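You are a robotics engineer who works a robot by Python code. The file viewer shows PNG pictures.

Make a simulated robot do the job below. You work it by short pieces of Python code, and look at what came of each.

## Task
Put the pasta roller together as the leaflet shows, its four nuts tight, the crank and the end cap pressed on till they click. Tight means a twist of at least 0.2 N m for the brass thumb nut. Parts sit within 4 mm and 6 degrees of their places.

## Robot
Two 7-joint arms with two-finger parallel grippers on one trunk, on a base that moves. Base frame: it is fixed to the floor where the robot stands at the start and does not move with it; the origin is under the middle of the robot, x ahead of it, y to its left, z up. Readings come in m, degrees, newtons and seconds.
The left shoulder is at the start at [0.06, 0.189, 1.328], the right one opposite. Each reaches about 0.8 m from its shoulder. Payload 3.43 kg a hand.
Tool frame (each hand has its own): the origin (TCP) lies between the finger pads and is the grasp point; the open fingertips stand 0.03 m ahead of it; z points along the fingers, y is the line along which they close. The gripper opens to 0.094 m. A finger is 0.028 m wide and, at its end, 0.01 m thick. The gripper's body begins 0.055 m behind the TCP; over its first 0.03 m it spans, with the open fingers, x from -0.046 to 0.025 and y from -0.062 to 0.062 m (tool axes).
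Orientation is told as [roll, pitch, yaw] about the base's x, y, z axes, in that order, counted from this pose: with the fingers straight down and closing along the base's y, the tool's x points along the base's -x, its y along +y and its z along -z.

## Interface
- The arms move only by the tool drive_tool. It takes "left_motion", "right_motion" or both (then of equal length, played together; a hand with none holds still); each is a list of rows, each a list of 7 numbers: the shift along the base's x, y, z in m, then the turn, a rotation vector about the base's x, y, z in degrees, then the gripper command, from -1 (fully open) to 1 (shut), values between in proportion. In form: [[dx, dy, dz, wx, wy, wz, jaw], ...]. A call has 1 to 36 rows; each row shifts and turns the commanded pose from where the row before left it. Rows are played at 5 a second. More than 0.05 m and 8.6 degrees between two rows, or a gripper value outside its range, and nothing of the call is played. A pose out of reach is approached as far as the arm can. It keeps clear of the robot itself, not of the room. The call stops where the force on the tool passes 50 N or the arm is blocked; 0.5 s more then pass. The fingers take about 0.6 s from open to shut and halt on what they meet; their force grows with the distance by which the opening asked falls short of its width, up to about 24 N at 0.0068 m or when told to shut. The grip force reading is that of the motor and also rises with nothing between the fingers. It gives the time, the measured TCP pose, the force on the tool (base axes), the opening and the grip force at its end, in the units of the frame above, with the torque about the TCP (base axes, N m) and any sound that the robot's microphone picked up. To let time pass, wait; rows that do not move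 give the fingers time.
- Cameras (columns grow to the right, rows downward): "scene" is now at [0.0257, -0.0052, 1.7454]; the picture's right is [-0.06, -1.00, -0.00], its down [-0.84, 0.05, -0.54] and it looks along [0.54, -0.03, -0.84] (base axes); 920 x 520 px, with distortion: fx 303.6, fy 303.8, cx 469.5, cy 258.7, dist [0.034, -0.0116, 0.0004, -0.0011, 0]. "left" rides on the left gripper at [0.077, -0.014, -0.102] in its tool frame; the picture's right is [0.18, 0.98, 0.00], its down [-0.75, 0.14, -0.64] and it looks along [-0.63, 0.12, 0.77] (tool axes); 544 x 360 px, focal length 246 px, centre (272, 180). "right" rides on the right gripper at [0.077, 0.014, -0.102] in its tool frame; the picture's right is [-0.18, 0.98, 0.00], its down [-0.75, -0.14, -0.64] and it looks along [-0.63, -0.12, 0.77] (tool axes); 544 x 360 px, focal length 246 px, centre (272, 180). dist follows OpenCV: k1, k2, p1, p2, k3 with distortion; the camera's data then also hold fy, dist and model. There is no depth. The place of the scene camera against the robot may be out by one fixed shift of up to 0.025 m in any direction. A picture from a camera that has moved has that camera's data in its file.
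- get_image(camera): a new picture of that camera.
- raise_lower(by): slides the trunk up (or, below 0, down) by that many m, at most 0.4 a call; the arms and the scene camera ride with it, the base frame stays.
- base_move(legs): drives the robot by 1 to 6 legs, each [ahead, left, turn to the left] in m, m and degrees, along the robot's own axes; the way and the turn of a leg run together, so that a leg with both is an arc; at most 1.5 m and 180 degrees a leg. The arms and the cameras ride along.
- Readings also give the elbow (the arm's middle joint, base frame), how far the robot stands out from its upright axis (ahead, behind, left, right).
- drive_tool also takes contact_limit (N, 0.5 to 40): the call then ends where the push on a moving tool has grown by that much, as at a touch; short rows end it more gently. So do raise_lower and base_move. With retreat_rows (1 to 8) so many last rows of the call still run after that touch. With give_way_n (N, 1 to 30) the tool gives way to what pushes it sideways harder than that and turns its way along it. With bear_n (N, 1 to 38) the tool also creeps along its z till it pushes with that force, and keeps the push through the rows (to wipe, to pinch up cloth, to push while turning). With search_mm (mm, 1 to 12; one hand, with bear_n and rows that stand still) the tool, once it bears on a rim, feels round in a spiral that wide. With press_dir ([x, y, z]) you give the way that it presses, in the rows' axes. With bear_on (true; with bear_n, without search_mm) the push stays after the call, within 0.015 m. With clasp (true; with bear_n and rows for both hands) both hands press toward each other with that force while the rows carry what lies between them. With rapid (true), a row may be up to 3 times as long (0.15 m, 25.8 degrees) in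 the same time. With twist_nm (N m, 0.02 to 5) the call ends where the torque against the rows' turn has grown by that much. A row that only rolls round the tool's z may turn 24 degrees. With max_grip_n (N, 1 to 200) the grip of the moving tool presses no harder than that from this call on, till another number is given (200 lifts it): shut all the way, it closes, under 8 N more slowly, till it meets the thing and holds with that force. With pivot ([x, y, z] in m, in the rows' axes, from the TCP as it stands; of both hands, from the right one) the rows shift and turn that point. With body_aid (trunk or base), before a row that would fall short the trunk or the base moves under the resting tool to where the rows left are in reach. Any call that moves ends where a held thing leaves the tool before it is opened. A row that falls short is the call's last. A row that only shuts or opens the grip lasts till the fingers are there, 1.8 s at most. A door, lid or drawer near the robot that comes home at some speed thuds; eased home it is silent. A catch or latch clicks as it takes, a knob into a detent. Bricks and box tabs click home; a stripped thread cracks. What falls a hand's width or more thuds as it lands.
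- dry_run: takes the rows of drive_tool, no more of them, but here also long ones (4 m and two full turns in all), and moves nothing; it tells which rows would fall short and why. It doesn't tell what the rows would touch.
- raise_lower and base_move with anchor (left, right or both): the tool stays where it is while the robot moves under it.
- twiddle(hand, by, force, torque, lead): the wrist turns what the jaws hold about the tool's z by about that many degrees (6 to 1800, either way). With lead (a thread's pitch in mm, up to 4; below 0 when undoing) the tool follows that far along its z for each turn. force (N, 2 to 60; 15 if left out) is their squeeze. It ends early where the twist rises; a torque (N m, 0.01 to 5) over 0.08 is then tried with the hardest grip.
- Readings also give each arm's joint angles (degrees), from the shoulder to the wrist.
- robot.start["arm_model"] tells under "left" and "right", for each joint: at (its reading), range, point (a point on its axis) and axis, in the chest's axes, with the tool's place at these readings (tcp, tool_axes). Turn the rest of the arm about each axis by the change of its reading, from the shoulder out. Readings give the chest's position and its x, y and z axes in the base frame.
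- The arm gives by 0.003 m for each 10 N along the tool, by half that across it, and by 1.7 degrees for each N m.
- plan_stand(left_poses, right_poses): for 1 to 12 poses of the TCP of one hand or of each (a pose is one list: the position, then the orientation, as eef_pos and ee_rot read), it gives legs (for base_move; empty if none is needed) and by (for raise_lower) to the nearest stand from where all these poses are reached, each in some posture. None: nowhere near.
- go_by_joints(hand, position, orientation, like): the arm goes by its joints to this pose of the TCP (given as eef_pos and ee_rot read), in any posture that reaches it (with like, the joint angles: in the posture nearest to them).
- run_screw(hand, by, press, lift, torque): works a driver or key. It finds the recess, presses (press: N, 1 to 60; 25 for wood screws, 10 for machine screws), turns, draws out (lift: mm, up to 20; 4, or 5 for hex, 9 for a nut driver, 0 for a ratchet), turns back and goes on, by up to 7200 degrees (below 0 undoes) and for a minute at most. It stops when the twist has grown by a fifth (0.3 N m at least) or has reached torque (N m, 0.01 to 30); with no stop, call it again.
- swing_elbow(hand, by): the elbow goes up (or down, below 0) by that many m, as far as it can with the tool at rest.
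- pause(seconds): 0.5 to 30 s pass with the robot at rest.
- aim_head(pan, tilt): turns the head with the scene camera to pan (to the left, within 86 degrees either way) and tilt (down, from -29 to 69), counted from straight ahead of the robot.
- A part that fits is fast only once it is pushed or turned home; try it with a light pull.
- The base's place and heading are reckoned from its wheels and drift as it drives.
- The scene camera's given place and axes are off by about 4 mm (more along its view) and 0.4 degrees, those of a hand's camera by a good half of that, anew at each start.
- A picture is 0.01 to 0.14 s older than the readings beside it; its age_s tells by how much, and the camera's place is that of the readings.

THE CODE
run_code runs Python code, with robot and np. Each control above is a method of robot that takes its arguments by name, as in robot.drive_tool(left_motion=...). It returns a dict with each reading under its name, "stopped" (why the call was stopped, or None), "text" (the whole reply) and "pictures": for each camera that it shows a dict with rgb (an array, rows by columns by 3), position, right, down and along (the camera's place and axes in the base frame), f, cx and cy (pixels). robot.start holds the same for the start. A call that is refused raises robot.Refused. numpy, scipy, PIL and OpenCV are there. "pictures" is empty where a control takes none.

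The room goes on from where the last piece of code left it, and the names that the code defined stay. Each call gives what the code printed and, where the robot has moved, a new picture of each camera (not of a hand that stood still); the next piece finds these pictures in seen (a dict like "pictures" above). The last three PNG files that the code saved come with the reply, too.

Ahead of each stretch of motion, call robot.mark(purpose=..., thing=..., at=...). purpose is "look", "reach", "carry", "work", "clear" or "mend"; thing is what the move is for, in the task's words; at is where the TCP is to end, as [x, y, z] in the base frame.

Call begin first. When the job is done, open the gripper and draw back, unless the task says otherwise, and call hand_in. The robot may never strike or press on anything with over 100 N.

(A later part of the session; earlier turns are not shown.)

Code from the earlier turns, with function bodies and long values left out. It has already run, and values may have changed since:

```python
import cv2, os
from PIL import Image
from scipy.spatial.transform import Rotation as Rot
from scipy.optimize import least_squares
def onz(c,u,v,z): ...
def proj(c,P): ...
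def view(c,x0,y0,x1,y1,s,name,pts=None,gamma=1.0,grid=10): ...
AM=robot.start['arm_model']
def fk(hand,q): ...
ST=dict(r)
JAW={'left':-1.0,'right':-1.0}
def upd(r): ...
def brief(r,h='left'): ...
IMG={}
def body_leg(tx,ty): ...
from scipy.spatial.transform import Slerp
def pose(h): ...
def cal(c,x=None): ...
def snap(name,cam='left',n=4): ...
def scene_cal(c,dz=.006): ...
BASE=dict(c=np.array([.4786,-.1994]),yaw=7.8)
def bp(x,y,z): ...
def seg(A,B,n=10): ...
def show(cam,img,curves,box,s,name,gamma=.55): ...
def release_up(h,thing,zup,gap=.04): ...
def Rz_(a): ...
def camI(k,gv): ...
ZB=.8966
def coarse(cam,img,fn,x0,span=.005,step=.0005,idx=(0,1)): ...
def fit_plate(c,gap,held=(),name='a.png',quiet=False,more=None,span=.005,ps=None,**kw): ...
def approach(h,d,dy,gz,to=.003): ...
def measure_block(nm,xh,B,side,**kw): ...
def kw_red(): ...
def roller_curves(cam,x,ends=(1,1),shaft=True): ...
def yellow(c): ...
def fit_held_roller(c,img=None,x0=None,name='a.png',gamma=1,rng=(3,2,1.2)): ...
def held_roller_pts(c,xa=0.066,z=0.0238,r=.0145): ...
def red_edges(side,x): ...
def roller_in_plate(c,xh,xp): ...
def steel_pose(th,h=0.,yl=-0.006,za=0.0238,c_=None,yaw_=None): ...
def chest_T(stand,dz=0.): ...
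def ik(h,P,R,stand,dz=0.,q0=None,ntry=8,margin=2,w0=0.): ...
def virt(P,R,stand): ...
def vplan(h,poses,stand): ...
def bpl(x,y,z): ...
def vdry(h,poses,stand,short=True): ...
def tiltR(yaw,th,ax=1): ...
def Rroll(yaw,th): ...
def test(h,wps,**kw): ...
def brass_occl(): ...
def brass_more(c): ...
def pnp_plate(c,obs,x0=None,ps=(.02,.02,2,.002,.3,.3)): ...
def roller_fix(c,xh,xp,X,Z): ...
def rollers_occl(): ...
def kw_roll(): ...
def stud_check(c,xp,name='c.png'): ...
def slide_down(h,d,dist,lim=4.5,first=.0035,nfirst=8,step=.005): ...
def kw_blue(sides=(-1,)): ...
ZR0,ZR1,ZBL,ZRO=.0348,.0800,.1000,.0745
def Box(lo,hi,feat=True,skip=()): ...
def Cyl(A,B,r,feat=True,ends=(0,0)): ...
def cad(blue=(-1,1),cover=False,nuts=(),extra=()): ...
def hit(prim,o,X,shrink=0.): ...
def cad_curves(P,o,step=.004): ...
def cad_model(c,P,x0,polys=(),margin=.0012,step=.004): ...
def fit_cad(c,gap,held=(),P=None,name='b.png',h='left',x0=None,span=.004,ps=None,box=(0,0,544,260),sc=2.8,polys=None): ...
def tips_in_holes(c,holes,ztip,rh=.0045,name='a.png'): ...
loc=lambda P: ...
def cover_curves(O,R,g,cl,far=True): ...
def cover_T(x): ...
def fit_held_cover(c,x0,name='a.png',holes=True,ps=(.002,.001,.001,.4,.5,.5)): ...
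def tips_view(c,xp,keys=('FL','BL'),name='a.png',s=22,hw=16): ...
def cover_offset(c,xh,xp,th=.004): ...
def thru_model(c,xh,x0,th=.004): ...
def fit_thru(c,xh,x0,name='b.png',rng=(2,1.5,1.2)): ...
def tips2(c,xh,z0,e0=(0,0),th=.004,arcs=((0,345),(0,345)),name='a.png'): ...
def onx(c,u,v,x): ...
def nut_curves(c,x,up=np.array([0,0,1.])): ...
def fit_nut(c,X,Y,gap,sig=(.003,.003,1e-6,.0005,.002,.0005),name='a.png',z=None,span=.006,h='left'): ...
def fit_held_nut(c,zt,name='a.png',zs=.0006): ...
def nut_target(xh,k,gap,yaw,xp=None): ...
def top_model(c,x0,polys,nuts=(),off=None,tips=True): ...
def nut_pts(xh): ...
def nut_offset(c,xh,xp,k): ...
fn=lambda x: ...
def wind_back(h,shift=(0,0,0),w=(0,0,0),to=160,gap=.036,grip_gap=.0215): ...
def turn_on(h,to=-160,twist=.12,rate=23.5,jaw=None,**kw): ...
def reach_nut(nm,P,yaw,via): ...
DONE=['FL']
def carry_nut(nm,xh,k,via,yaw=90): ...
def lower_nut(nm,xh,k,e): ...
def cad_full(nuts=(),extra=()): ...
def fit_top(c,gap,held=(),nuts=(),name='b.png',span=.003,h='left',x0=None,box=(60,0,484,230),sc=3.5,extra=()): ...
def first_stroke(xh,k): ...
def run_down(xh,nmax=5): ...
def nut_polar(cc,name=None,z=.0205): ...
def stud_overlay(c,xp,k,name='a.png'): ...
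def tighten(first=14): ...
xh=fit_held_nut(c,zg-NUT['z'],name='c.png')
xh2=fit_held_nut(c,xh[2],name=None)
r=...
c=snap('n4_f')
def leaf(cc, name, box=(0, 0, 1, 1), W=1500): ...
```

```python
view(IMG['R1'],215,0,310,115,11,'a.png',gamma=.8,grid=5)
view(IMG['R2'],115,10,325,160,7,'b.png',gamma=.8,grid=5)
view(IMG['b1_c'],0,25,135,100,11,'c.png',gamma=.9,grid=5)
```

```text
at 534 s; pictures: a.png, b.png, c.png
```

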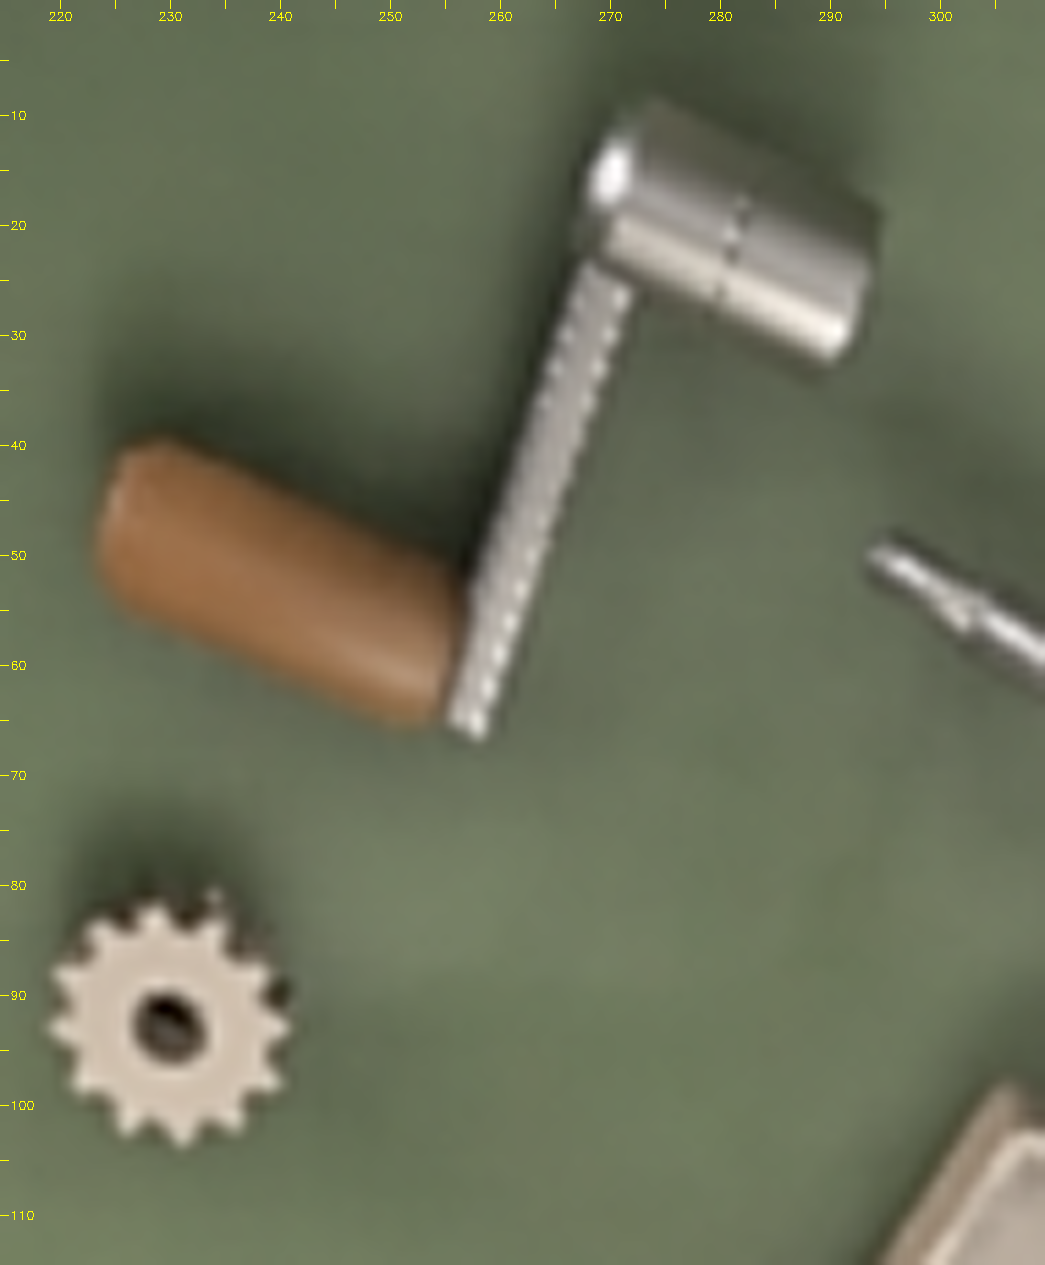

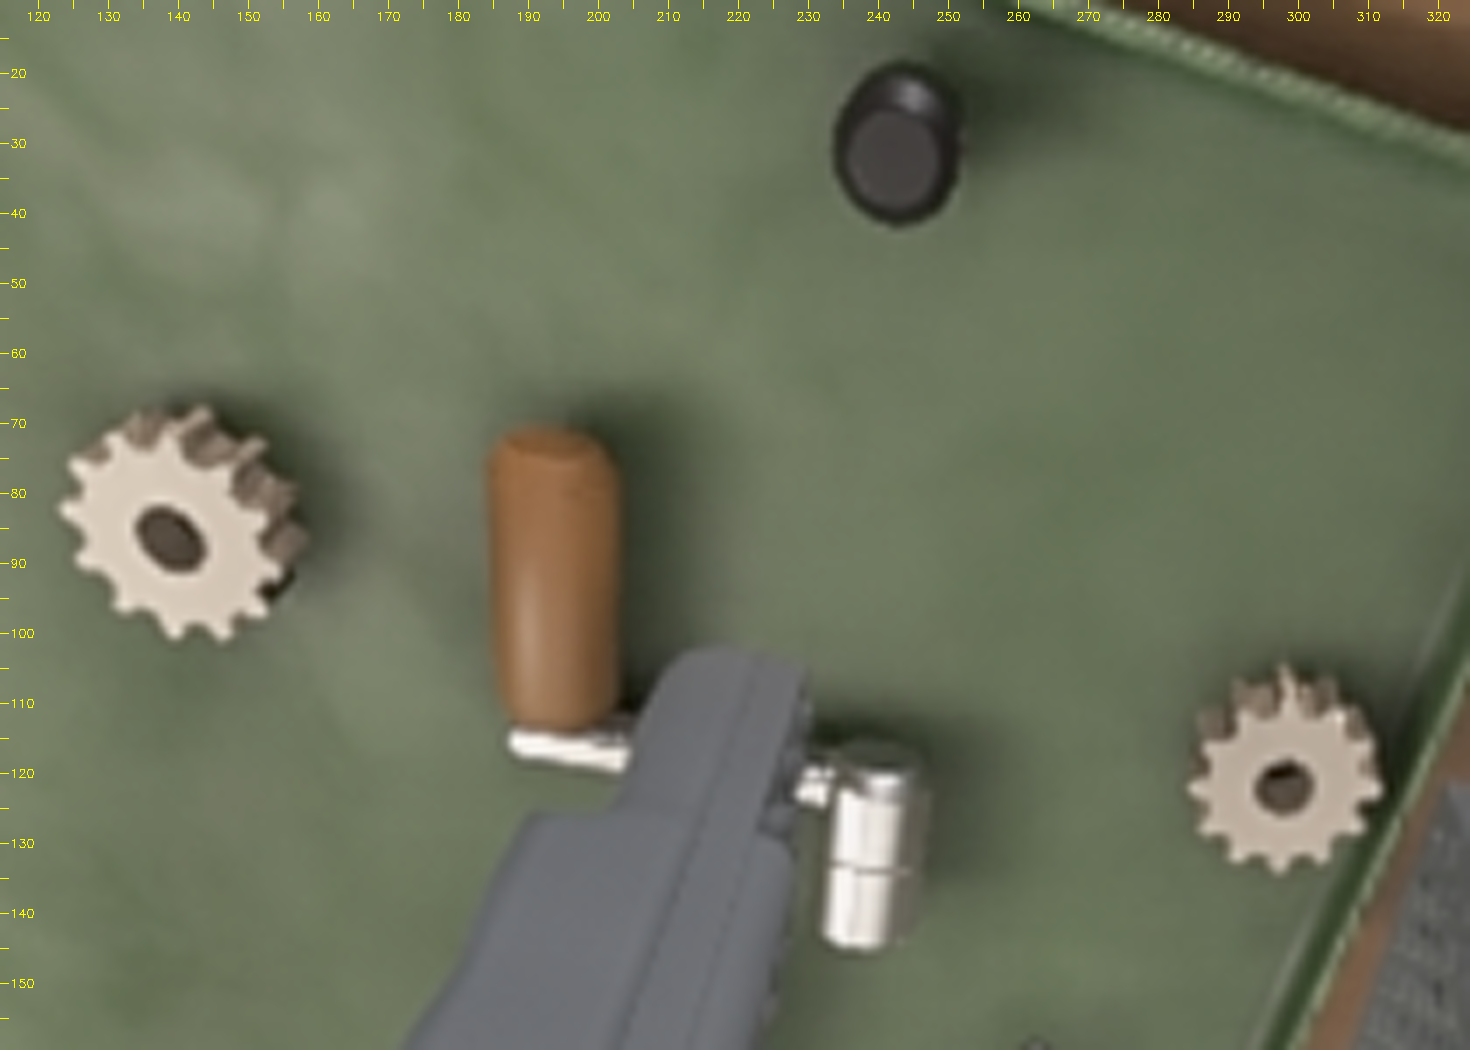

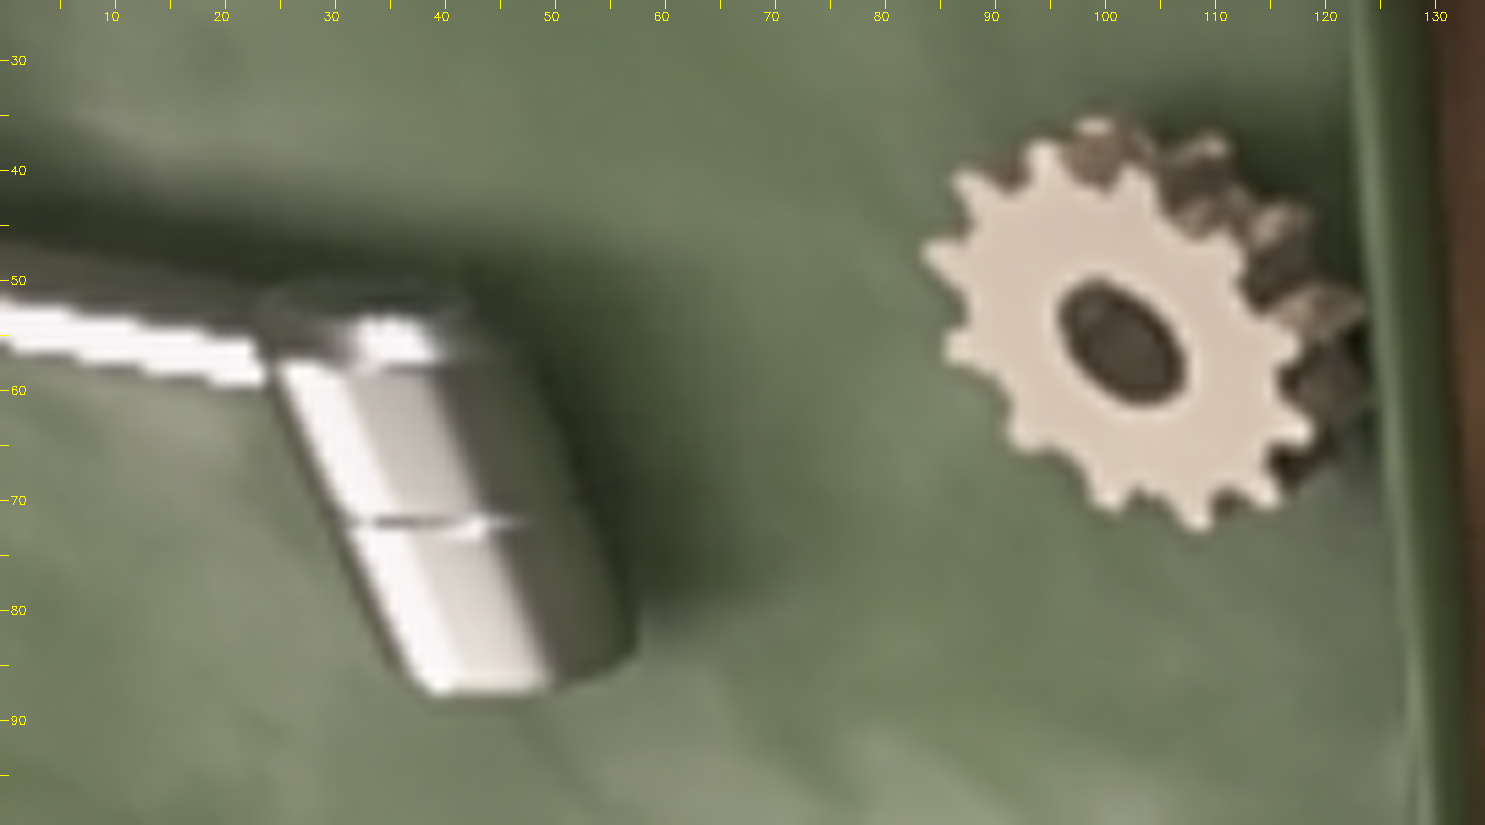

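```python
import inspect
print(list(IMG.keys()))
print(pose('left'), JAW)
```

```text
['turn', 'R1', 'dish_h', 'L0', 'R0', 'dish_2', 'dish_3', 'dish_4', 'dish_5', 'sc_R1', 'dish_6', 'sc_R1b', 'dish_7', 'dish_8', 'dish_9', 'base_1', 'L1', 'sc_L1', 'sp1_a', 'sp1_b', 'sp1_c', 'sp1_d', 'sp1_f', 'sp1_g', 'sp1_h', 'sp1_e', 'sp2_a', 'sp2_b', 'sp2_c', 'sp2_d', 'sp2_e', 'sp3_a', 'sp3_b', 'sp3_c', 'sp3_d', 'sp3_e', 'sp4_a', 'sp4_b', 'sp4_c', 'sp4_d', 'sp4_d2', 'sp4_d3', 'sp4_d4', 'sp4_e', 'r1_a', 'r1_b', 'r1_c', 'r1_d', 'r1_e', 'r1_f', 'r1_g', 'r1_h', 'r2_a', 'r2_b', 'r2_c', 'r2_d', 'r2_e', 'r2_f', 'r2_g', 'R2', 'sc_R2', 'br_a', 'br_b', 'br_c', 'br_d', 'br_e', 'br_f', 't0', 's0', 't1', 't2', 'br_h', 'br_done', 'st_h', 'st_up', 'st_c', 'st_p', 'L2', 'st_q', 'st_d', 'L3', 'st_done', 'b1_a', 'b1_b', 'b1_c', 'b1_d', 'b1_e', 'b1_f', 'b2_a', 'b2_b', 'b2_c', 'b2_d', 'b2_e', 'b2_f', 'L4', 'b2_g', 'cv_a', 'cv_b', 'cv_c', 'cv_d', 'cv_e', 'L5', 'cv_f', 'n1_a', 'n1_b', 'n1_c', 'n1_d', 'n1_e', 'n1_f', 'n1_g', 'n1_h', 'n1_i', 'n1_j', 'n2_a', 'n2_b', 'n2_c', 'n2_d', 'n2_e', 'n2_f', 'n2_f2', 'n2_g', 'n3_a', 'n3_b', 'n3_c', 'n3_d', 'n3_d2', 'n3_d3', 'n3_e', 'n3_f', 'n3_g', 'n4_a', 'n4_b', 'n4_c', 'n4_c2', 'n4_d', 'n4_e', 'n4_f']
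(array([ 0.5057, -0.1038,  1.0397]), array([[ 0.6594,  0.7518, -0.004 ],
       [ 0.7518, -0.6594, -0.005 ],
       [-0.0064,  0.0002, -1.    ]])) {'left': 1, 'right': -1.0}
at 534 s; pictures: none, as the robot has not moved
```

```python
for k in ['R1','R2','b1_c','r1_g','st_c','n2_c','sc_R2']:
    c=IMG[k];print(k,c['rgb'].shape,np.round(c['position'],3),c.get('cam'))
view(IMG['R2'],0,0,920,520,1.6,'a.png',gamma=.8,grid=50)
view(IMG['b1_c'],0,0,544,360,2.4,'b.png',gamma=.7,grid=20)
view(IMG['r1_g'],0,0,544,360,2.4,'c.png',gamma=.7,grid=20)
```

```text
R1 (360, 544, 3) [ 0.533 -0.48   1.272] left
R2 (360, 544, 3) [ 0.408 -0.53   1.174] left
b1_c (360, 544, 3) [ 0.412 -0.302  1.174] left
r1_g (360, 544, 3) [ 0.41  -0.302  1.086] left
st_c (360, 544, 3) [ 0.392 -0.739  1.147] left
n2_c (360, 544, 3) [ 0.543 -0.35   1.162] left
sc_R2 (520, 920, 3) [ 0.149 -0.236  1.746] scene
at 534 s; pictures: a.png, b.png, c.png
```

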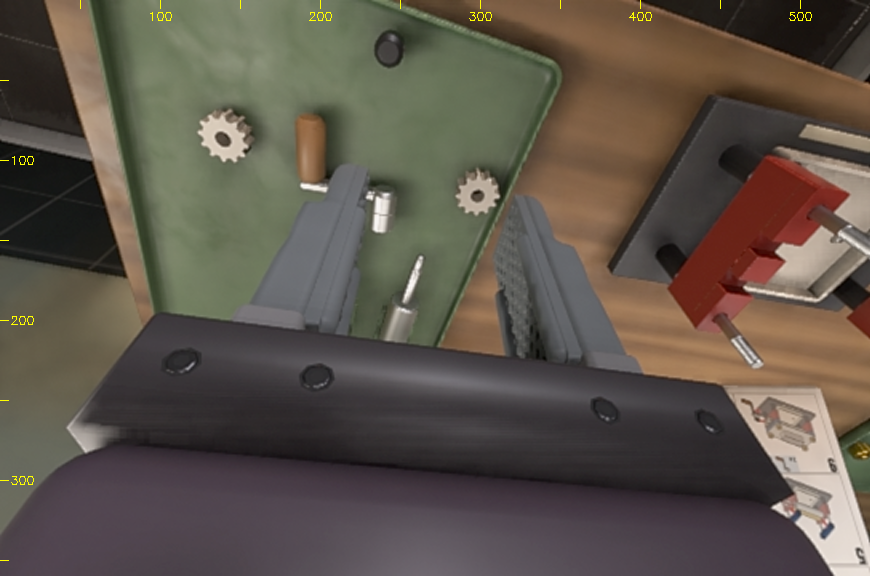

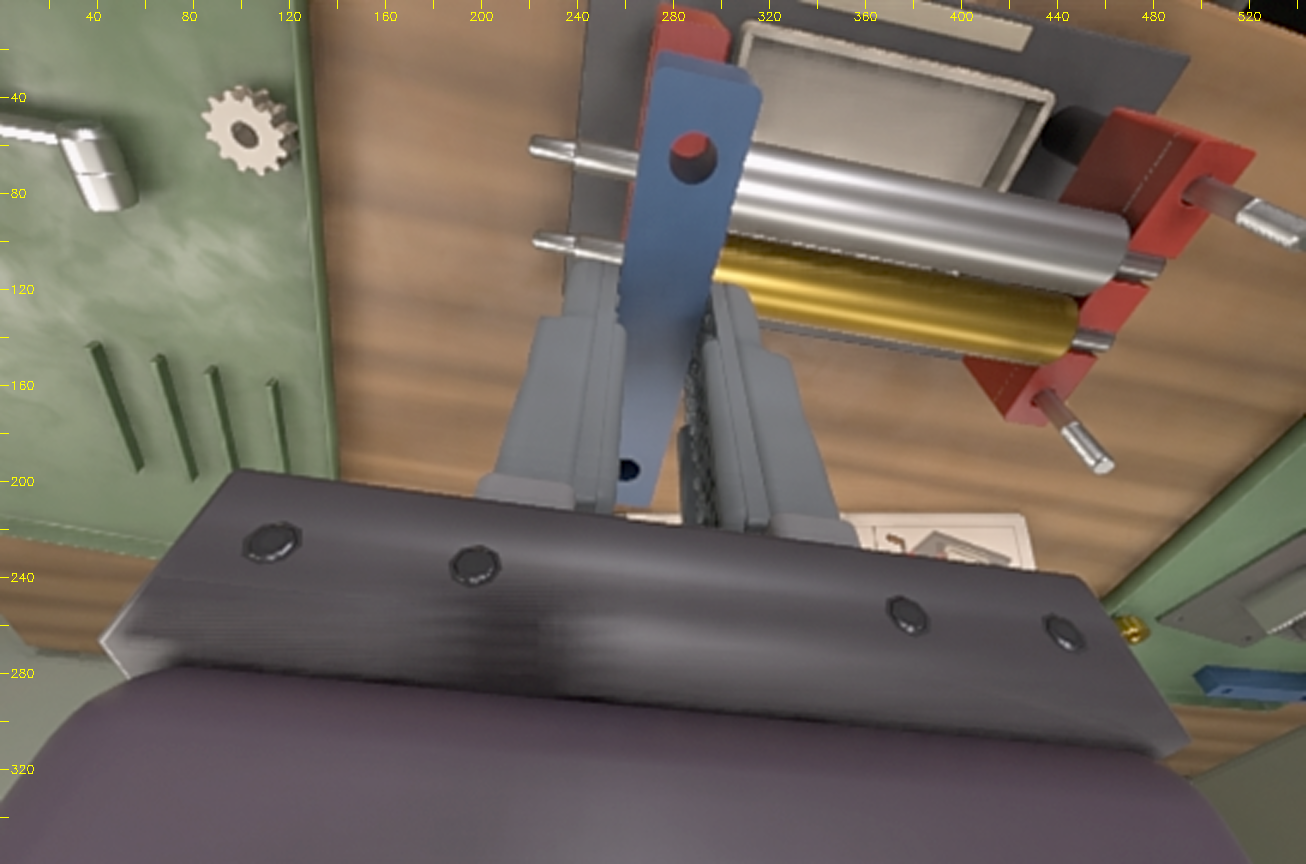

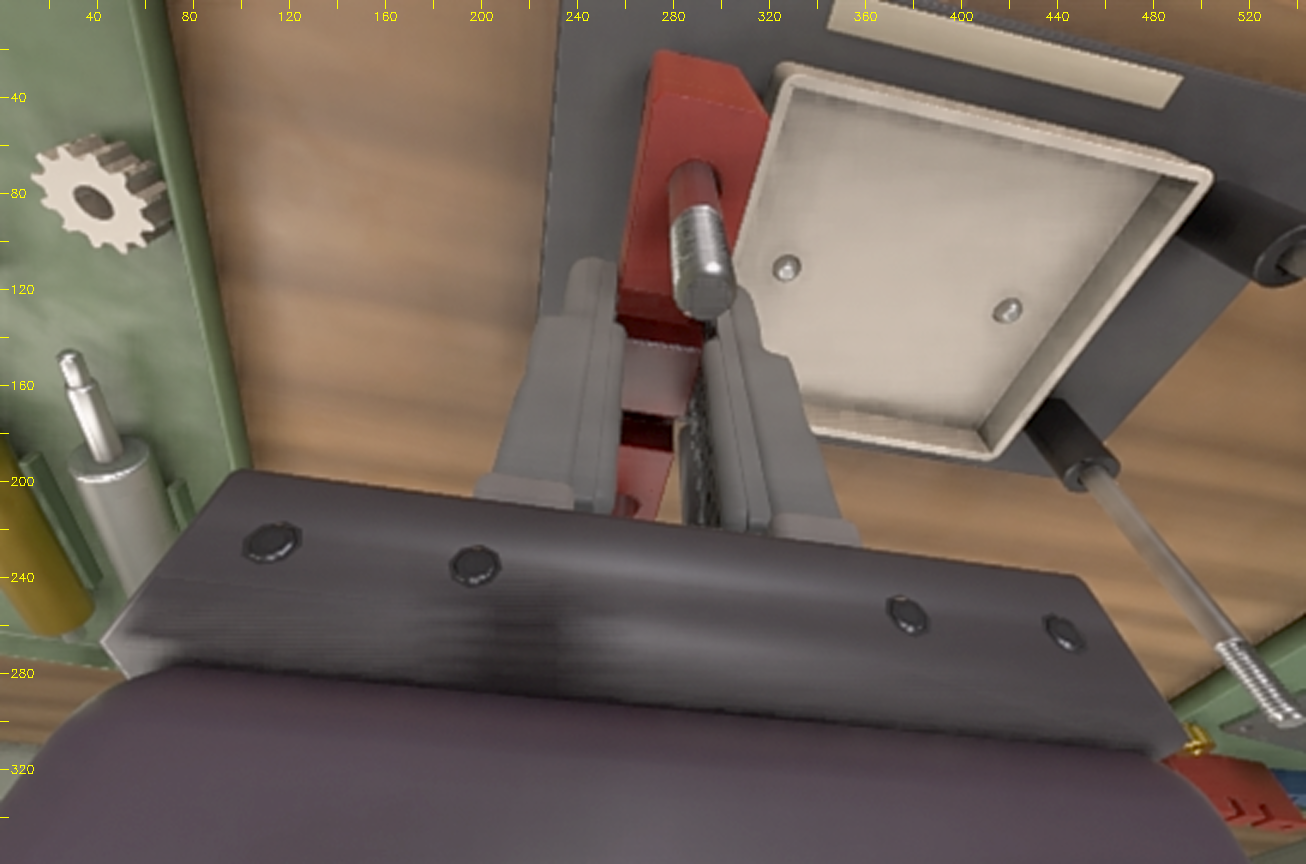

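```python
print(np.array(AM['left']['range']).round(0).tolist())
def Ral(a,l,tilt):
    a=np.array(a,float);l=np.array(l,float);t=np.radians(tilt);z=np.cos(t)*a-np.sin(t)*l;x=-np.sin(t)*a-np.cos(t)*l
    return np.stack([x,np.cross(z,x),z],1)
def Rins(rho,tilt=31,yaw=None):
    r=np.radians(rho);return Rz_(BASE['yaw'] if yaw is None else yaw)@Ral((0,1,0),(np.sin(r),0,np.cos(r)),tilt)
def Rpick(psi,tilt=31):
    r=np.radians(psi);return Ral((0,0,-1),(np.cos(r),np.sin(r),0),tilt)
PF=np.array([.001,0,.024])
def tcp_for(face,R,pf=PF): return np.array(face)-R@pf
ZSH=ZB+ZRO if ZRO<.5 else ZRO
print(ZSH,BASE)
for stand in [(0.04,-.50,-71.5),(0.04,-.62,-71.5),(0.0867,-.40,-71.5)]:
    print('stand',stand)
    for rho in(-70,-50,0,50,70):
        R=Rins(rho);P=tcp_for(bp(0,-.112,ZSH),R);e,q=ik('left',P,R,stand,margin=4,q0=[20,30,30,90,0,-60,0])
        print('  ins',rho,round(e,1),q.round(0))
    for nm,c in(('g1',(.527,-.44)),('g2',(.545,-.625)),('cap',(.458,-.532))):
        for psi in(0,90,180,-90):
            R=Rpick(psi);P=tcp_for([*c,.902],R);e,q=ik('left',P,R,stand,margin=4,q0=[20,30,30,90,0,-20,0])
            print('  pick',nm,psi,round(e,1),q.round(0))
```

```text
[[-129.0, 129.0], [-18.0, 155.0], [-26.0, 95.0], [2.0, 147.0], [-164.0, 164.0], [-115.0, 55.0], [-172.0, 172.0]]
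0.9711 {'c': array([ 0.4748, -0.1932]), 'yaw': 7.1}
stand (0.04, -0.5, -71.5)
  ins -70 0.0 [ 66.  62.  69.  73.  71. -87.  95.]
  ins -50 0.0 [ 67.  56.  63.  83.  71. -77.  76.]
  ins 0 0.0 [ 71.  58.  38.  95.  91. -58.  12.]
  ins 50 0.0 [ 73.  74.  24.  76. 122. -74. -59.]
  ins 70 0.0 [ 73.  84.  19.  66. 126. -86. -81.]
  pick g1 0 0.0 [79. 68. 23. 73. -6. 46. -3.]
  pick g1 90 0.0 [ 103.   49.   55.   68. -131.  -36. -168.]
  pick g1 180 0.0 [ 90.  82.   2. 134. -10. -68. 168.]
  pick g1 -90 0.0 [ 59.  45.  59.  75. -76.  31.  -1.]
  pick g2 0 0.0 [55. 79.  5. 75. 11. 51.  8.]
  pick g2 90 0.0 [70. 44. 62. 70. 85. 31.  8.]
  pick g2 180 0.0 [  37.   29.   86.   68. -148.   33.    3.]
  pick g2 -90 0.0 [ 33.  65.  28.  75. -38.  40. -15.]
  pick cap 0 0.0 [65. 61. 31. 86.  6. 33.  1.]
  pick cap 90 0.0 [ 92.  66.  22. 114. -72. -30. 136.]
  pick cap 180 0.0 [  52.   52.   63.  105.   11.  -70. -167.]
  pick cap -90 0.0 [ 36.  45.  59.  82. -62.  28.   9.]
stand (0.04, -0.62, -71.5)
  ins -70 0.0 [104.  65.  58.  77.  35. -97.  85.]
  ins -50 0.0 [101.  57.  58.  83.  40. -84.  66.]
  ins 0 0.0 [ 95.  58.  37.  90.  71. -61.   6.]
  ins 50 0.0 [ 91.  77.  21.  73. 105. -73. -64.]
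  ins 70 0.0 [ 90.  87.  16.  62. 110. -85. -87.]
  pick g1 0 0.0 [ 95.  78.   7.  74. -15.  51. -10.]
  pick g1 90 0.0 [117.  70.  19.  76.  32.  43.  16.]
  pick g1 180 0.0 [-63. 126.  79.  70.  23. -74. -48.]
  pick g1 -90 0.0 [  83.   68.   16.  106.   64.  -34. -162.]
  pick g2 0 0.0 [70. 71. 19. 72.  1. 49.  1.]
  pick g2 90 0.0 [  91.   46.   59.   67. -120.  -34. -168.]
  pick g2 180 13.9 [  61.   25.   91.   71. -160.   37.   -7.]
  pick g2 -90 0.0 [ 49.  53.  45.  78. -62.  33.  -7.]
  pick cap 0 0.0 [ 85.  67.  19.  93. -13.  33.  -1.]
  pick cap 90 0.0 [ 114.   72.    7.  111. -116.  -25.  162.]
  pick cap 180 0.0 [111.  61.  46. 113. -21. -67. 153.]
  pick cap -90 0.0 [ 62.  38.  71.  82. -98.  31.  20.]
stand (0.0867, -0.4, -71.5)
  ins -70 0.0 [ 27.  65.  62.  78. 106. -71.  97.]
  ins -50 0.0 [ 32.  59.  58.  88. 102. -63.  80.]
  ins 0 0.0 [ 47.  58.  38.  99. 112. -52.  17.]
  ins 50 0.0 [ 55.  74.  23.  85. 137. -69. -53.]
  ins 70 0.0 [ 57.  81.  24.  72. 142. -82. -75.]
  pick g1 0 0.0 [65. 63. 29. 82.  6. 37.  1.]
  pick g1 90 0.0 [ 89.  67.  20. 112. -75. -31. 143.]
  pick g1 180 0.0 [  52.   53.   58.  106.   11.  -66. -167.]
  pick g1 -90 0.0 [ 38.  49.  52.  82. -60.  30.   4.]
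  pick g2 0 0.0 [40. 73. 19. 66. 20. 51. 15.]
  pick g2 90 0.0 [ 49.  35.  78.  62. 104.  29.  10.]
  pick g2 180 0.0 [  13.   34.   78.   65. -118.   30.   -4.]
  pick g2 -90 0.0 [ 18.  71.  20.  68. -24.  49. -16.]
  pick cap 0 0.0 [47. 58. 36. 87. 25. 30. -0.]
  pick cap 90 0.0 [ 66.  25.  91.  75. 114.  34. -21.]
  pick cap 180 0.0 [   3.   27.   91.   80. -133.   41.   26.]
  pick cap -90 0.0 [ 16.  55.  41.  87. -36.  29.   3.]
at 534 s; pictures: none, as the robot has not moved
```

```python
print(ST['stands out'],ST['head pan, tilt'])
def foot(stand):
    R=Rz_(stand[2])[:2,:2];pts=np.array([[.24,.21],[.24,-.21],[-.24,-.21],[-.24,.21],[.24,.21]])@R.T+stand[:2]
    return [seg([*pts[i],.0],[*pts[i+1],.0],14) for i in range(4)]+[seg([*pts[i],.25],[*pts[i+1],.25],14) for i in range(4)]
for k,f in(('turn','a.png'),('sc_R2','b.png'),('sc_R1','c.png')):
    c=IMG[k];print(k,np.round(c['position'],3),np.round(c['along'],2))
    if c['rgb'].shape[1]>600: show(c,c['rgb'],foot(np.array([.08,-.44,-71.5])),(0,0,920,520),1.5,f,gamma=.7)
```

```text
[0.478, 0.254, 0.407, 0.529] [55.0, 54.9]
turn [ 0.448 -0.139  1.272] [ 0.31 -0.56 -0.77]
sc_R2 [ 0.149 -0.236  1.746] [ 0.55 -0.16 -0.82]
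sc_R1 [ 0.148 -0.311  1.746] [ 0.55 -0.15 -0.82]
at 534 s; pictures: b.png, c.png
```

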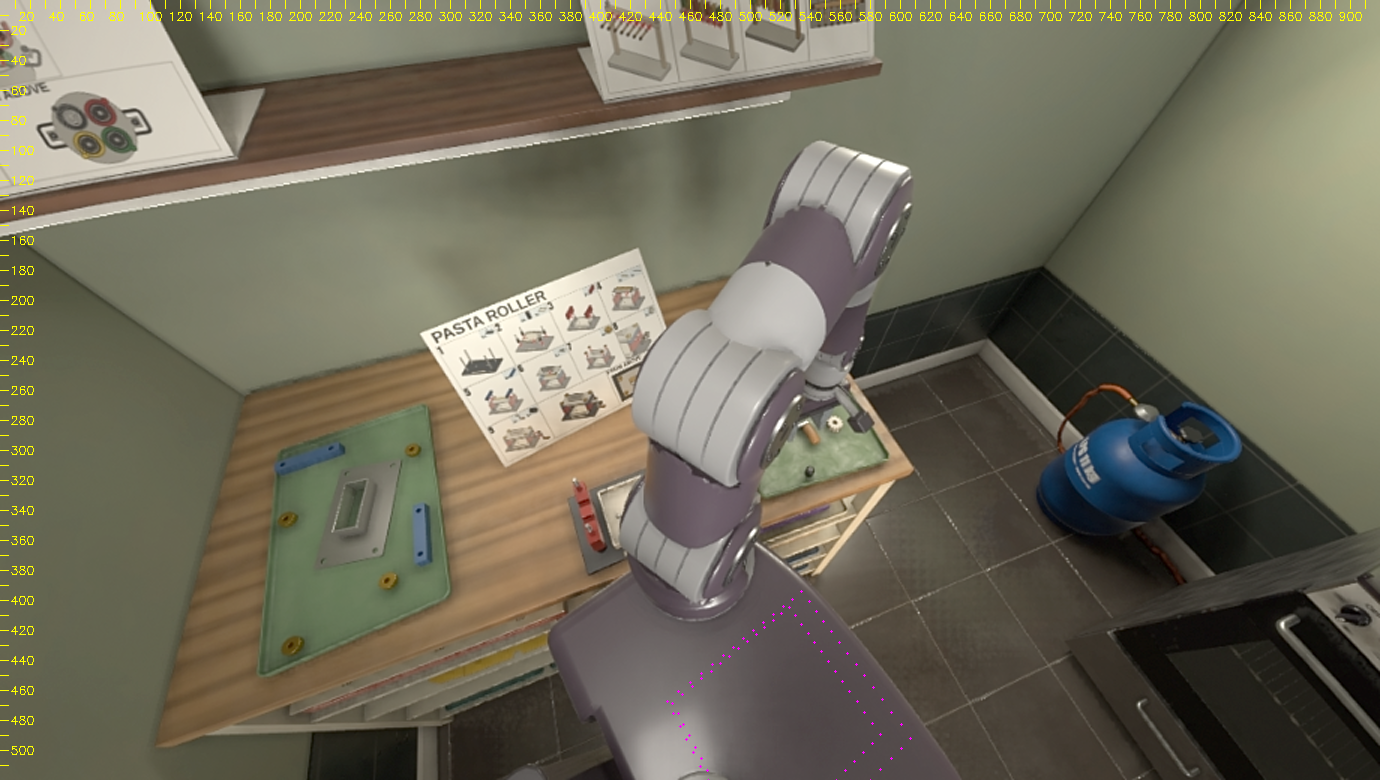

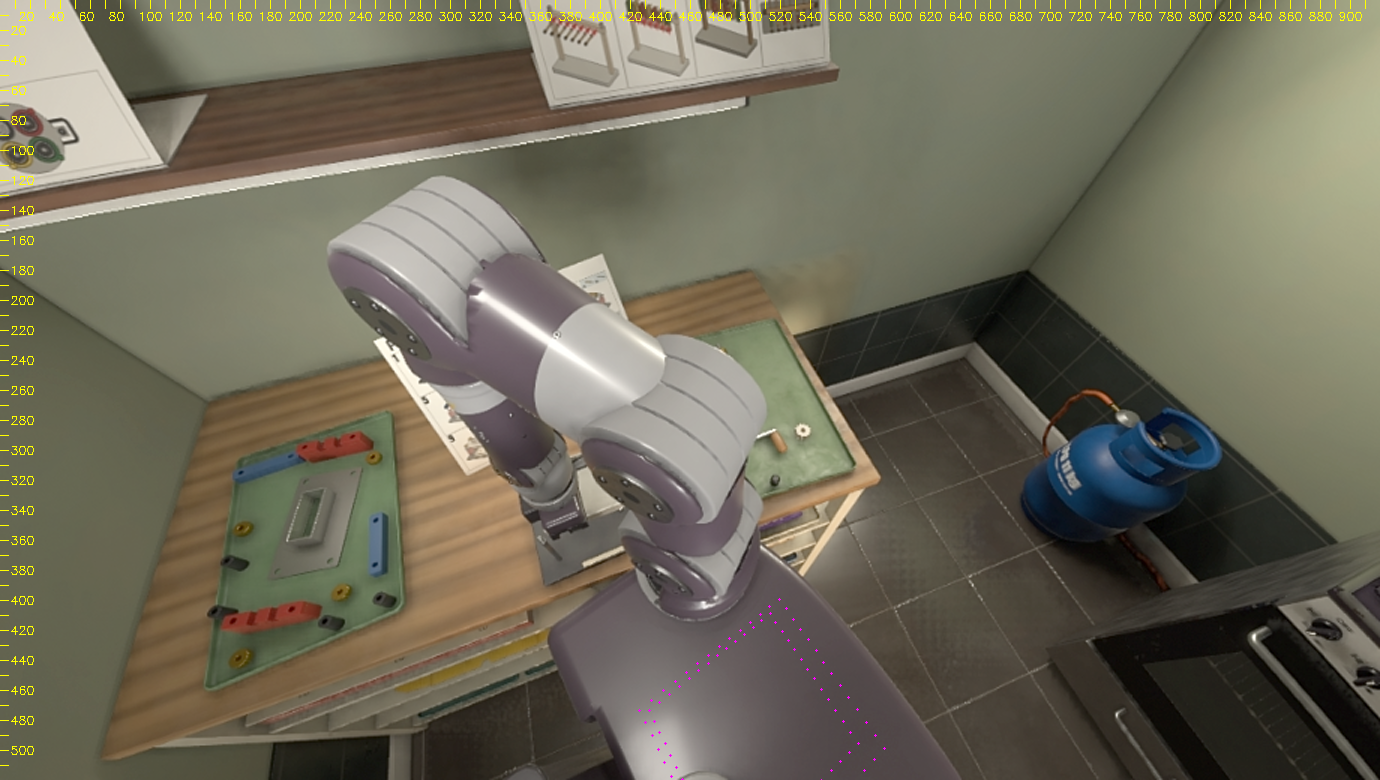

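```python
c=IMG['sc_R1']
print('stove foot',onz(c,700,432,0).round(2),onz(c,758,518,0).round(2),'bottle',onz(c,684,330,0.05).round(2))
print(ST['right_eef_pos'],ST['right_elbow'])
def marg(q):
    rg=np.array(AM['left']['range']);return np.minimum(q-rg[:,0],rg[:,1]-q).min()
def ikm(P,R,stand,q0,dz=0.):
    O,Rc=chest_T(stand,dz);Pl=Rc.T@(np.array(P)-O);Rl=Rc.T@R;rg=np.array(AM['left']['range']);mid=rg.mean(1);half=(rg[:,1]-rg[:,0])/2
    def f(q):
        p,Rr,_=fk('left',q);return np.r_[(p-Pl)*1000,Rot.from_matrix(Rr@Rl.T).as_rotvec(degrees=True)*2,.3*((q-mid)/half)**3]
    s=least_squares(f,np.clip(q0,rg[:,0]+1,rg[:,1]-1),bounds=(rg[:,0],rg[:,1]),max_nfev=100);return np.linalg.norm(s.fun[:6]),s.x
for stand in [(0.08,-.36,-71.5),(0.08,-.44,-71.5),(0.06,-.50,-71.5)]:
    print('stand',stand)
    for rho in(0,70):
        R=Rins(rho);P=tcp_for(bp(0,-.112,ZSH),R);e,q=ikm(P,R,stand,[57,70,24,80,130,-70,-rho])
        print('  ins',rho,round(e,1),q.round(0),round(marg(q)))
    for nm,c_ in(('g1',(.527,-.44)),('g2',(.545,-.625)),('cap',(.458,-.532))):
        for psi in(45,90):
            R=Rpick(psi);P=tcp_for([*c_,.902],R);e,q=ikm(P,R,stand,[70,50,45,80,80,30,0])
            print('  pick',nm,psi,round(e,1),q.round(0),round(marg(q)))
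```

```text
stove foot [ 0.01 -1.46  0.  ] [-0.33 -1.48  0.  ] bottle [ 0.48 -1.69  0.05]
[-0.2837, -0.2286, 1.135] [-0.1973, -0.0878, 1.5601]
stand (0.08, -0.36, -71.5)
  ins 0 0.0 [ 40.  67.  20. 106. 120. -51.  14.] 41
  ins 70 0.0 [ 51.  88.  11.  77. 147. -84. -75.] 17
  pick g1 45 0.0 [71. 67. 17. 97. 47. 30. -3.] 25
  pick g1 90 0.0 [ 79.  43.  62.  83.  95.  31. -15.] 24
  pick g2 45 0.0 [44. 73. 11. 85. 58. 35. 18.] 20
  pick g2 90 0.0 [ 42.  41.  67.  66. 110.  28.  11.] 27
  pick cap 45 0.0 [ 52.  56.  39.  94.  79.  28. -17.] 27
  pick cap 90 0.0 [ 54.  37.  73.  86. 129.  39. -26.] 16
stand (0.08, -0.44, -71.5)
  ins 0 0.0 [ 57.  61.  34. 103. 100. -54.  21.] 44
  ins 70 0.0 [ 63.  86.  12.  81. 135. -80. -73.] 29
  pick g1 45 0.0 [ 85.  71.  10. 100.  32.  30.  -1.] 25
  pick g1 90 0.0 [ 96.  53.  44.  92.  80.  28. -17.] 27
  pick g2 45 0.0 [55. 72. 11. 94. 56. 33.  7.] 22
  pick g2 90 0.0 [ 57.  41.  66.  74. 106.  31.  -2.] 24
  pick cap 45 0.0 [ 69.  59.  34. 101.  70.  24. -25.] 31
  pick cap 90 0.0 [ 79.  40.  69.  91. 114.  34. -37.] 21
stand (0.06, -0.5, -71.5)
  ins 0 0.0 [ 71.  59.  37.  99.  89. -58.  17.] 48
  ins 70 0.0 [ 73.  87.  12.  77. 125. -82. -76.] 33
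  pick g1 45 0.0 [93. 74.  7. 93. 20. 37.  4.] 18
  pick g1 90 0.0 [104.  67.  18.  99.  64.  29.  -8.] 25
  pick g2 45 0.0 [65. 73.  9. 93. 46. 35.  8.] 20
  pick g2 90 0.0 [69. 44. 60. 76. 93. 31. -1.] 24
  pick cap 45 0.0 [ 81.  65.  22. 104.  50.  23. -16.] 32
  pick cap 90 0.0 [ 94.  44.  62.  90.  94.  28. -30.] 27
at 534 s; pictures: none, as the robot has not moved
```

```python
STD=(0.08,-.44,-71.5)
p,R=pose('left')
def unvirt(P,R_,stand):
    cur=ST['robot x, y, heading'];O1,R1=chest_T(stand);O0,R0=chest_T(cur)
    return O1+R1@R0.T@(np.array(P)-O0),R1@R0.T@R_
def slerp(R0,R1,t): return Slerp([0,1],Rot.from_matrix([R0,R1]))(t).as_matrix()
g2=np.array([.545,-.625,.902])
p1,R1=unvirt(p+[0,0,.04],R,STD)
for psi in(60,75,90):
    Rp=Rpick(psi);Ph=tcp_for(g2+[0,0,.18],Rp);Pp=tcp_for(g2,Rp)
    Ri=Rins(70);Pi=tcp_for(bp(-.015,-.112,ZSH),Ri);Pa=tcp_for(bp(-.015,-.17,ZSH),Ri)
    base=[(p1,R1),(Ph,Rp),(Pp,Rp),(Pp+[0,0,.06],Rp)]
    print(psi,'pick',vdry('left',base,STD))
    print('  direct',vdry('left',base+[(Pa,Ri),(Pi,Ri)],STD))
    for th in(30,45,60):
        Rm=Rot.from_rotvec(Rp[:,1]*np.radians(-th)).as_matrix()@Rp
        if th==30: print('   z',Rm[:,2].round(2))
        print('  via',th,vdry('left',base+[((Pp+[0,0,.06])*.5+Pa*.5+[0,0,.03],Rm),(Pa,Ri),(Pi,Ri)],STD))
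```

```text
60 pick left hand would fall short: row 2, 3, 4 (row 2: joint 2, 3, 7 at its end (1 is at the shoulder); short by 0.079 m and 102.0 degrees; another posture of the arm reaches the last pose; with body_aid the robot looks for a place from which the rows are in reach)
  direct left hand would fall short: row 2, 3, 4, 5, 6 (row 2: joint 2, 3, 7 at its end (1 is at the shoulder); short by 0.079 m and 102.0 degrees; another posture of the arm reaches the last pose; with body_aid the robot looks for a place from which the rows are in reach)
   z [-0.01 -0.02 -1.  ]
  via 30 left hand would fall short: row 2, 3, 4, 5, 6, 7 (row 2: joint 2, 3, 7 at its end (1 is at the shoulder); short by 0.079 m and 102.0 degrees; another posture of the arm reaches the last pose; with body_aid the robot looks for a place from which the rows are in reach)
  via 45 left hand would fall short: row 2, 3, 4, 5, 6, 7 (row 2: joint 2, 3, 7 at its end (1 is at the shoulder); short by 0.079 m and 102.0 degrees; another posture of the arm reaches the last pose; with body_aid the robot looks for a place from which the rows are in reach)
  via 60 left hand would fall short: row 2, 3, 4, 5, 6, 7 (row 2: joint 2, 3, 7 at its end (1 is at the shoulder); short by 0.079 m and 102.0 degrees; another posture of the arm reaches the last pose; with body_aid the robot looks for a place from which the rows are in reach)
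75 pick left hand would fall short: row 2, 3, 4 (row 2: joint 2, 7 at its end (1 is at the shoulder); short by 0.074 m and 86.0 degrees; another posture of the arm reaches the last pose; with body_aid the robot looks for a place from which the rows are in reach)
  direct left hand would fall short: row 2, 3, 4, 5, 6 (row 2: joint 2, 7 at its end (1 is at the shoulder); short by 0.074 m and 86.0 degrees; another posture of the arm reaches the last pose; with body_aid the robot looks for a place from which the rows are in reach)
   z [-0.   -0.02 -1.  ]
  via 30 left hand would fall short: row 2, 3, 4, 5, 6, 7 (row 2: joint 2, 7 at its end (1 is at the shoulder); short by 0.074 m and 86.0 degrees; another posture of the arm reaches the last pose; with body_aid the robot looks for a place from which the rows are in reach)
  via 45 left hand would fall short: row 2, 3, 4, 5, 6, 7 (row 2: joint 2, 7 at its end (1 is at the shoulder); short by 0.074 m and 86.0 degrees; another posture of the arm reaches the last pose; with body_aid the robot looks for a place from which the rows are in reach)
  via 60 left hand would fall short: row 2, 3, 4, 5, 6, 7 (row 2: joint 2, 7 at its end (1 is at the shoulder); short by 0.074 m and 86.0 degrees; another posture of the arm reaches the last pose; with body_aid the robot looks for a place from which the rows are in reach)
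90 pick OK
  direct left hand would fall short: row 5, 6 (row 5: joint 5 at its end (1 is at the shoulder); short by 0.15 m and 67.0 degrees; another posture of the arm reaches the last pose; with body_aid the robot looks for a place from which the rows are in reach)
   z [-0.   -0.02 -1.  ]
  via 30 left hand would fall short: row 6, 7 (row 6: the arm can't take that pose from this posture; short by 0.109 m and 77.0 degrees; another posture of the arm reaches the last pose; with body_aid the robot looks for a place from which the rows are in reach)
  via 45 left hand would fall short: row 6, 7 (row 6: joint 7 at its end (1 is at the shoulder); short by 0.111 m and 73.0 degrees; another posture of the arm reaches the last pose; with body_aid the robot looks for a place from which the rows are in reach)
  via 60 left hand would fall short: row 6, 7 (row 6: joint 7 at its end (1 is at the shoulder); short by 0.116 m and 71.0 degrees; another posture of the arm reaches the last pose; with body_aid the robot looks for a place from which the rows are in reach)
at 534 s; pictures: scene
```

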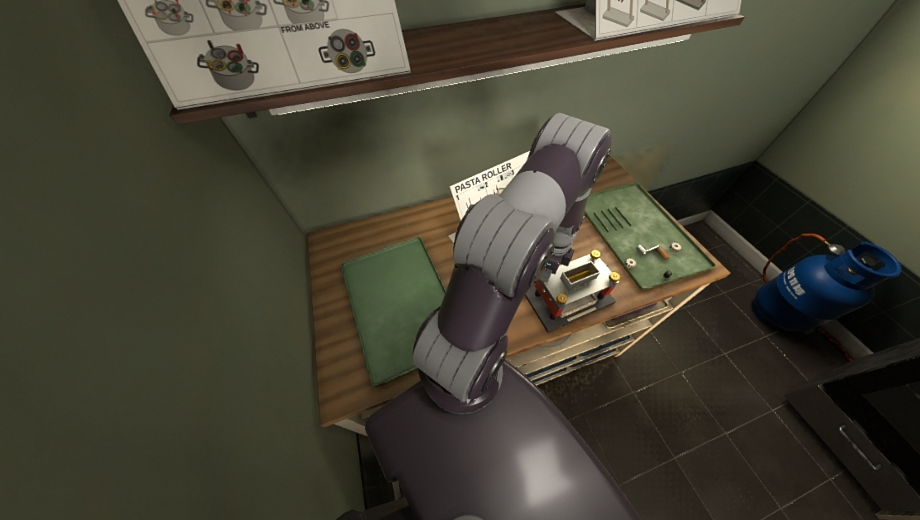

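```python
release_up('left','thumb nut',1.088,gap=.047)
p,R=pose('left');pe,_=unvirt(p,R,STD)
robot.mark(purpose='reach',thing='gear',at=[float(v) for v in pe])
leg=body_leg(STD[0],STD[1]);print(leg)
r=upd(robot.base_move(legs=[leg]));brief(r,'left');print(r['robot x, y, heading'])
```

```text
stop: None | t 535.7 | pos [0.5056, -0.1038, 1.0858] rot [-0.1, 0.0, -131.3] F [-0.5, 0.3, 0.0] T [-0.01, 0.01, -0.02] gap 0.0466 gf 0.0 q [20.1, 27.1, 34.4, 90.7, 0.2, 27.8, -80.4]
   > left joints allow a turn about the tool's z of: [90.0, -250.0]
[0.604796754054882, -0.18549028622728103, 0.0]
stop: None | t 539.5 | pos [0.5243, -0.7448, 1.0873] rot [0.0, -0.1, -131.3] F [-0.1, -0.1, 0.9] T [0.06, 0.01, 0.01] gap 0.0466 gf 0.0 q [20.1, 27.0, 34.4, 90.8, 0.3, 27.8, -80.4]
[0.0877, -0.4521, -71.2]
at 539 s; pictures: scene, right, left
```

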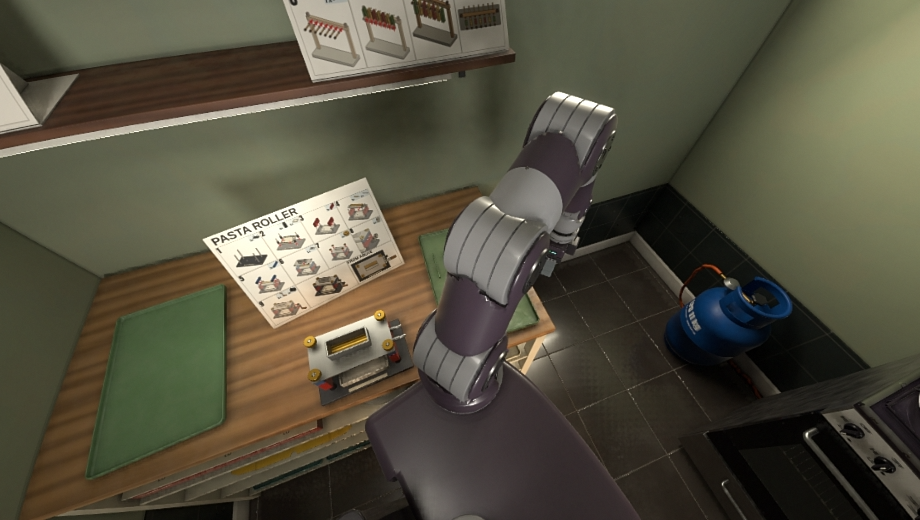

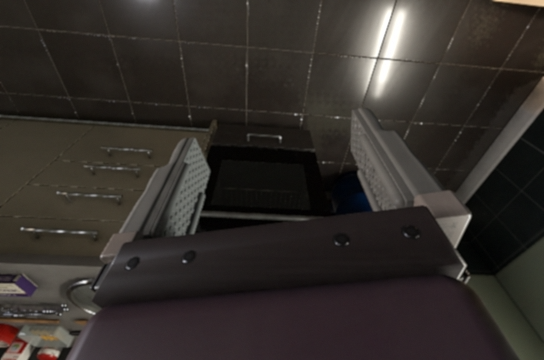

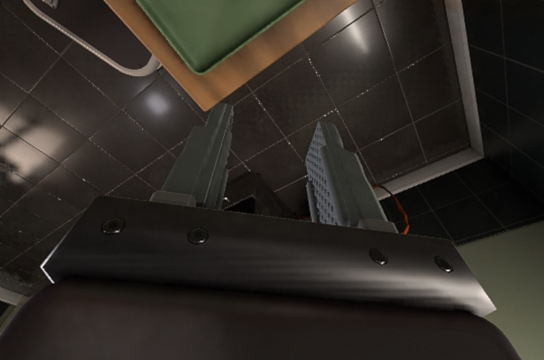

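```python
def rect(c,C,e1,e2,half,n=400,gamma=.8):
    u=np.linspace(-half,half,n);P=np.array(C)+u[None,:,None]*np.array(e1)+(-u)[:,None,None]*np.array(e2)
    uv=proj(c,P.reshape(-1,3)).reshape(n,n,2).astype(np.float32)
    a=cv2.remap(c['rgb'],uv[...,0],uv[...,1],cv2.INTER_CUBIC);return (255*(a/255.)**gamma).astype(np.uint8)
ex,ey,ez=np.eye(3)
cR2=cal(IMG['R2']);cg=cal(IMG['r1_g']);cb=cal(IMG['b1_c'])
print(onz(cR2,139.5,86.5,.9015),onz(cR2,298,122,.9015),onz(cg,38.5,84,.9015),onz(cb,101.5,55.5,.9015))
ims=[rect(cR2,onz(cR2,139.5,86.5,.9015),ex,ey,.03),rect(cR2,onz(cR2,298,122,.9015),ex,ey,.03),rect(cg,onz(cg,38.5,84,.9015),ex,ey,.03),rect(cb,onz(cb,101.5,55.5,.9015),ex,ey,.03)]
Image.fromarray(np.hstack(ims)).save('a.png')
sc=snap('sc_R3','scene');scc=scene_cal(sc)
x0=np.array([*BASE['c'],BASE['yaw'],ZB,0,0])
show(scc,sc['rgb'],cad_model(scc,cad_full(DONE),x0)(x0),(280,280,440,420),7,'b.png',gamma=.8)
```

```text
[ 0.546  -0.6356  0.9015] [ 0.5312 -0.4556  0.9015] [ 0.5269 -0.4453  0.9015] [ 0.5271 -0.4454  0.9015]
at 539 s; pictures: a.png, b.png
```

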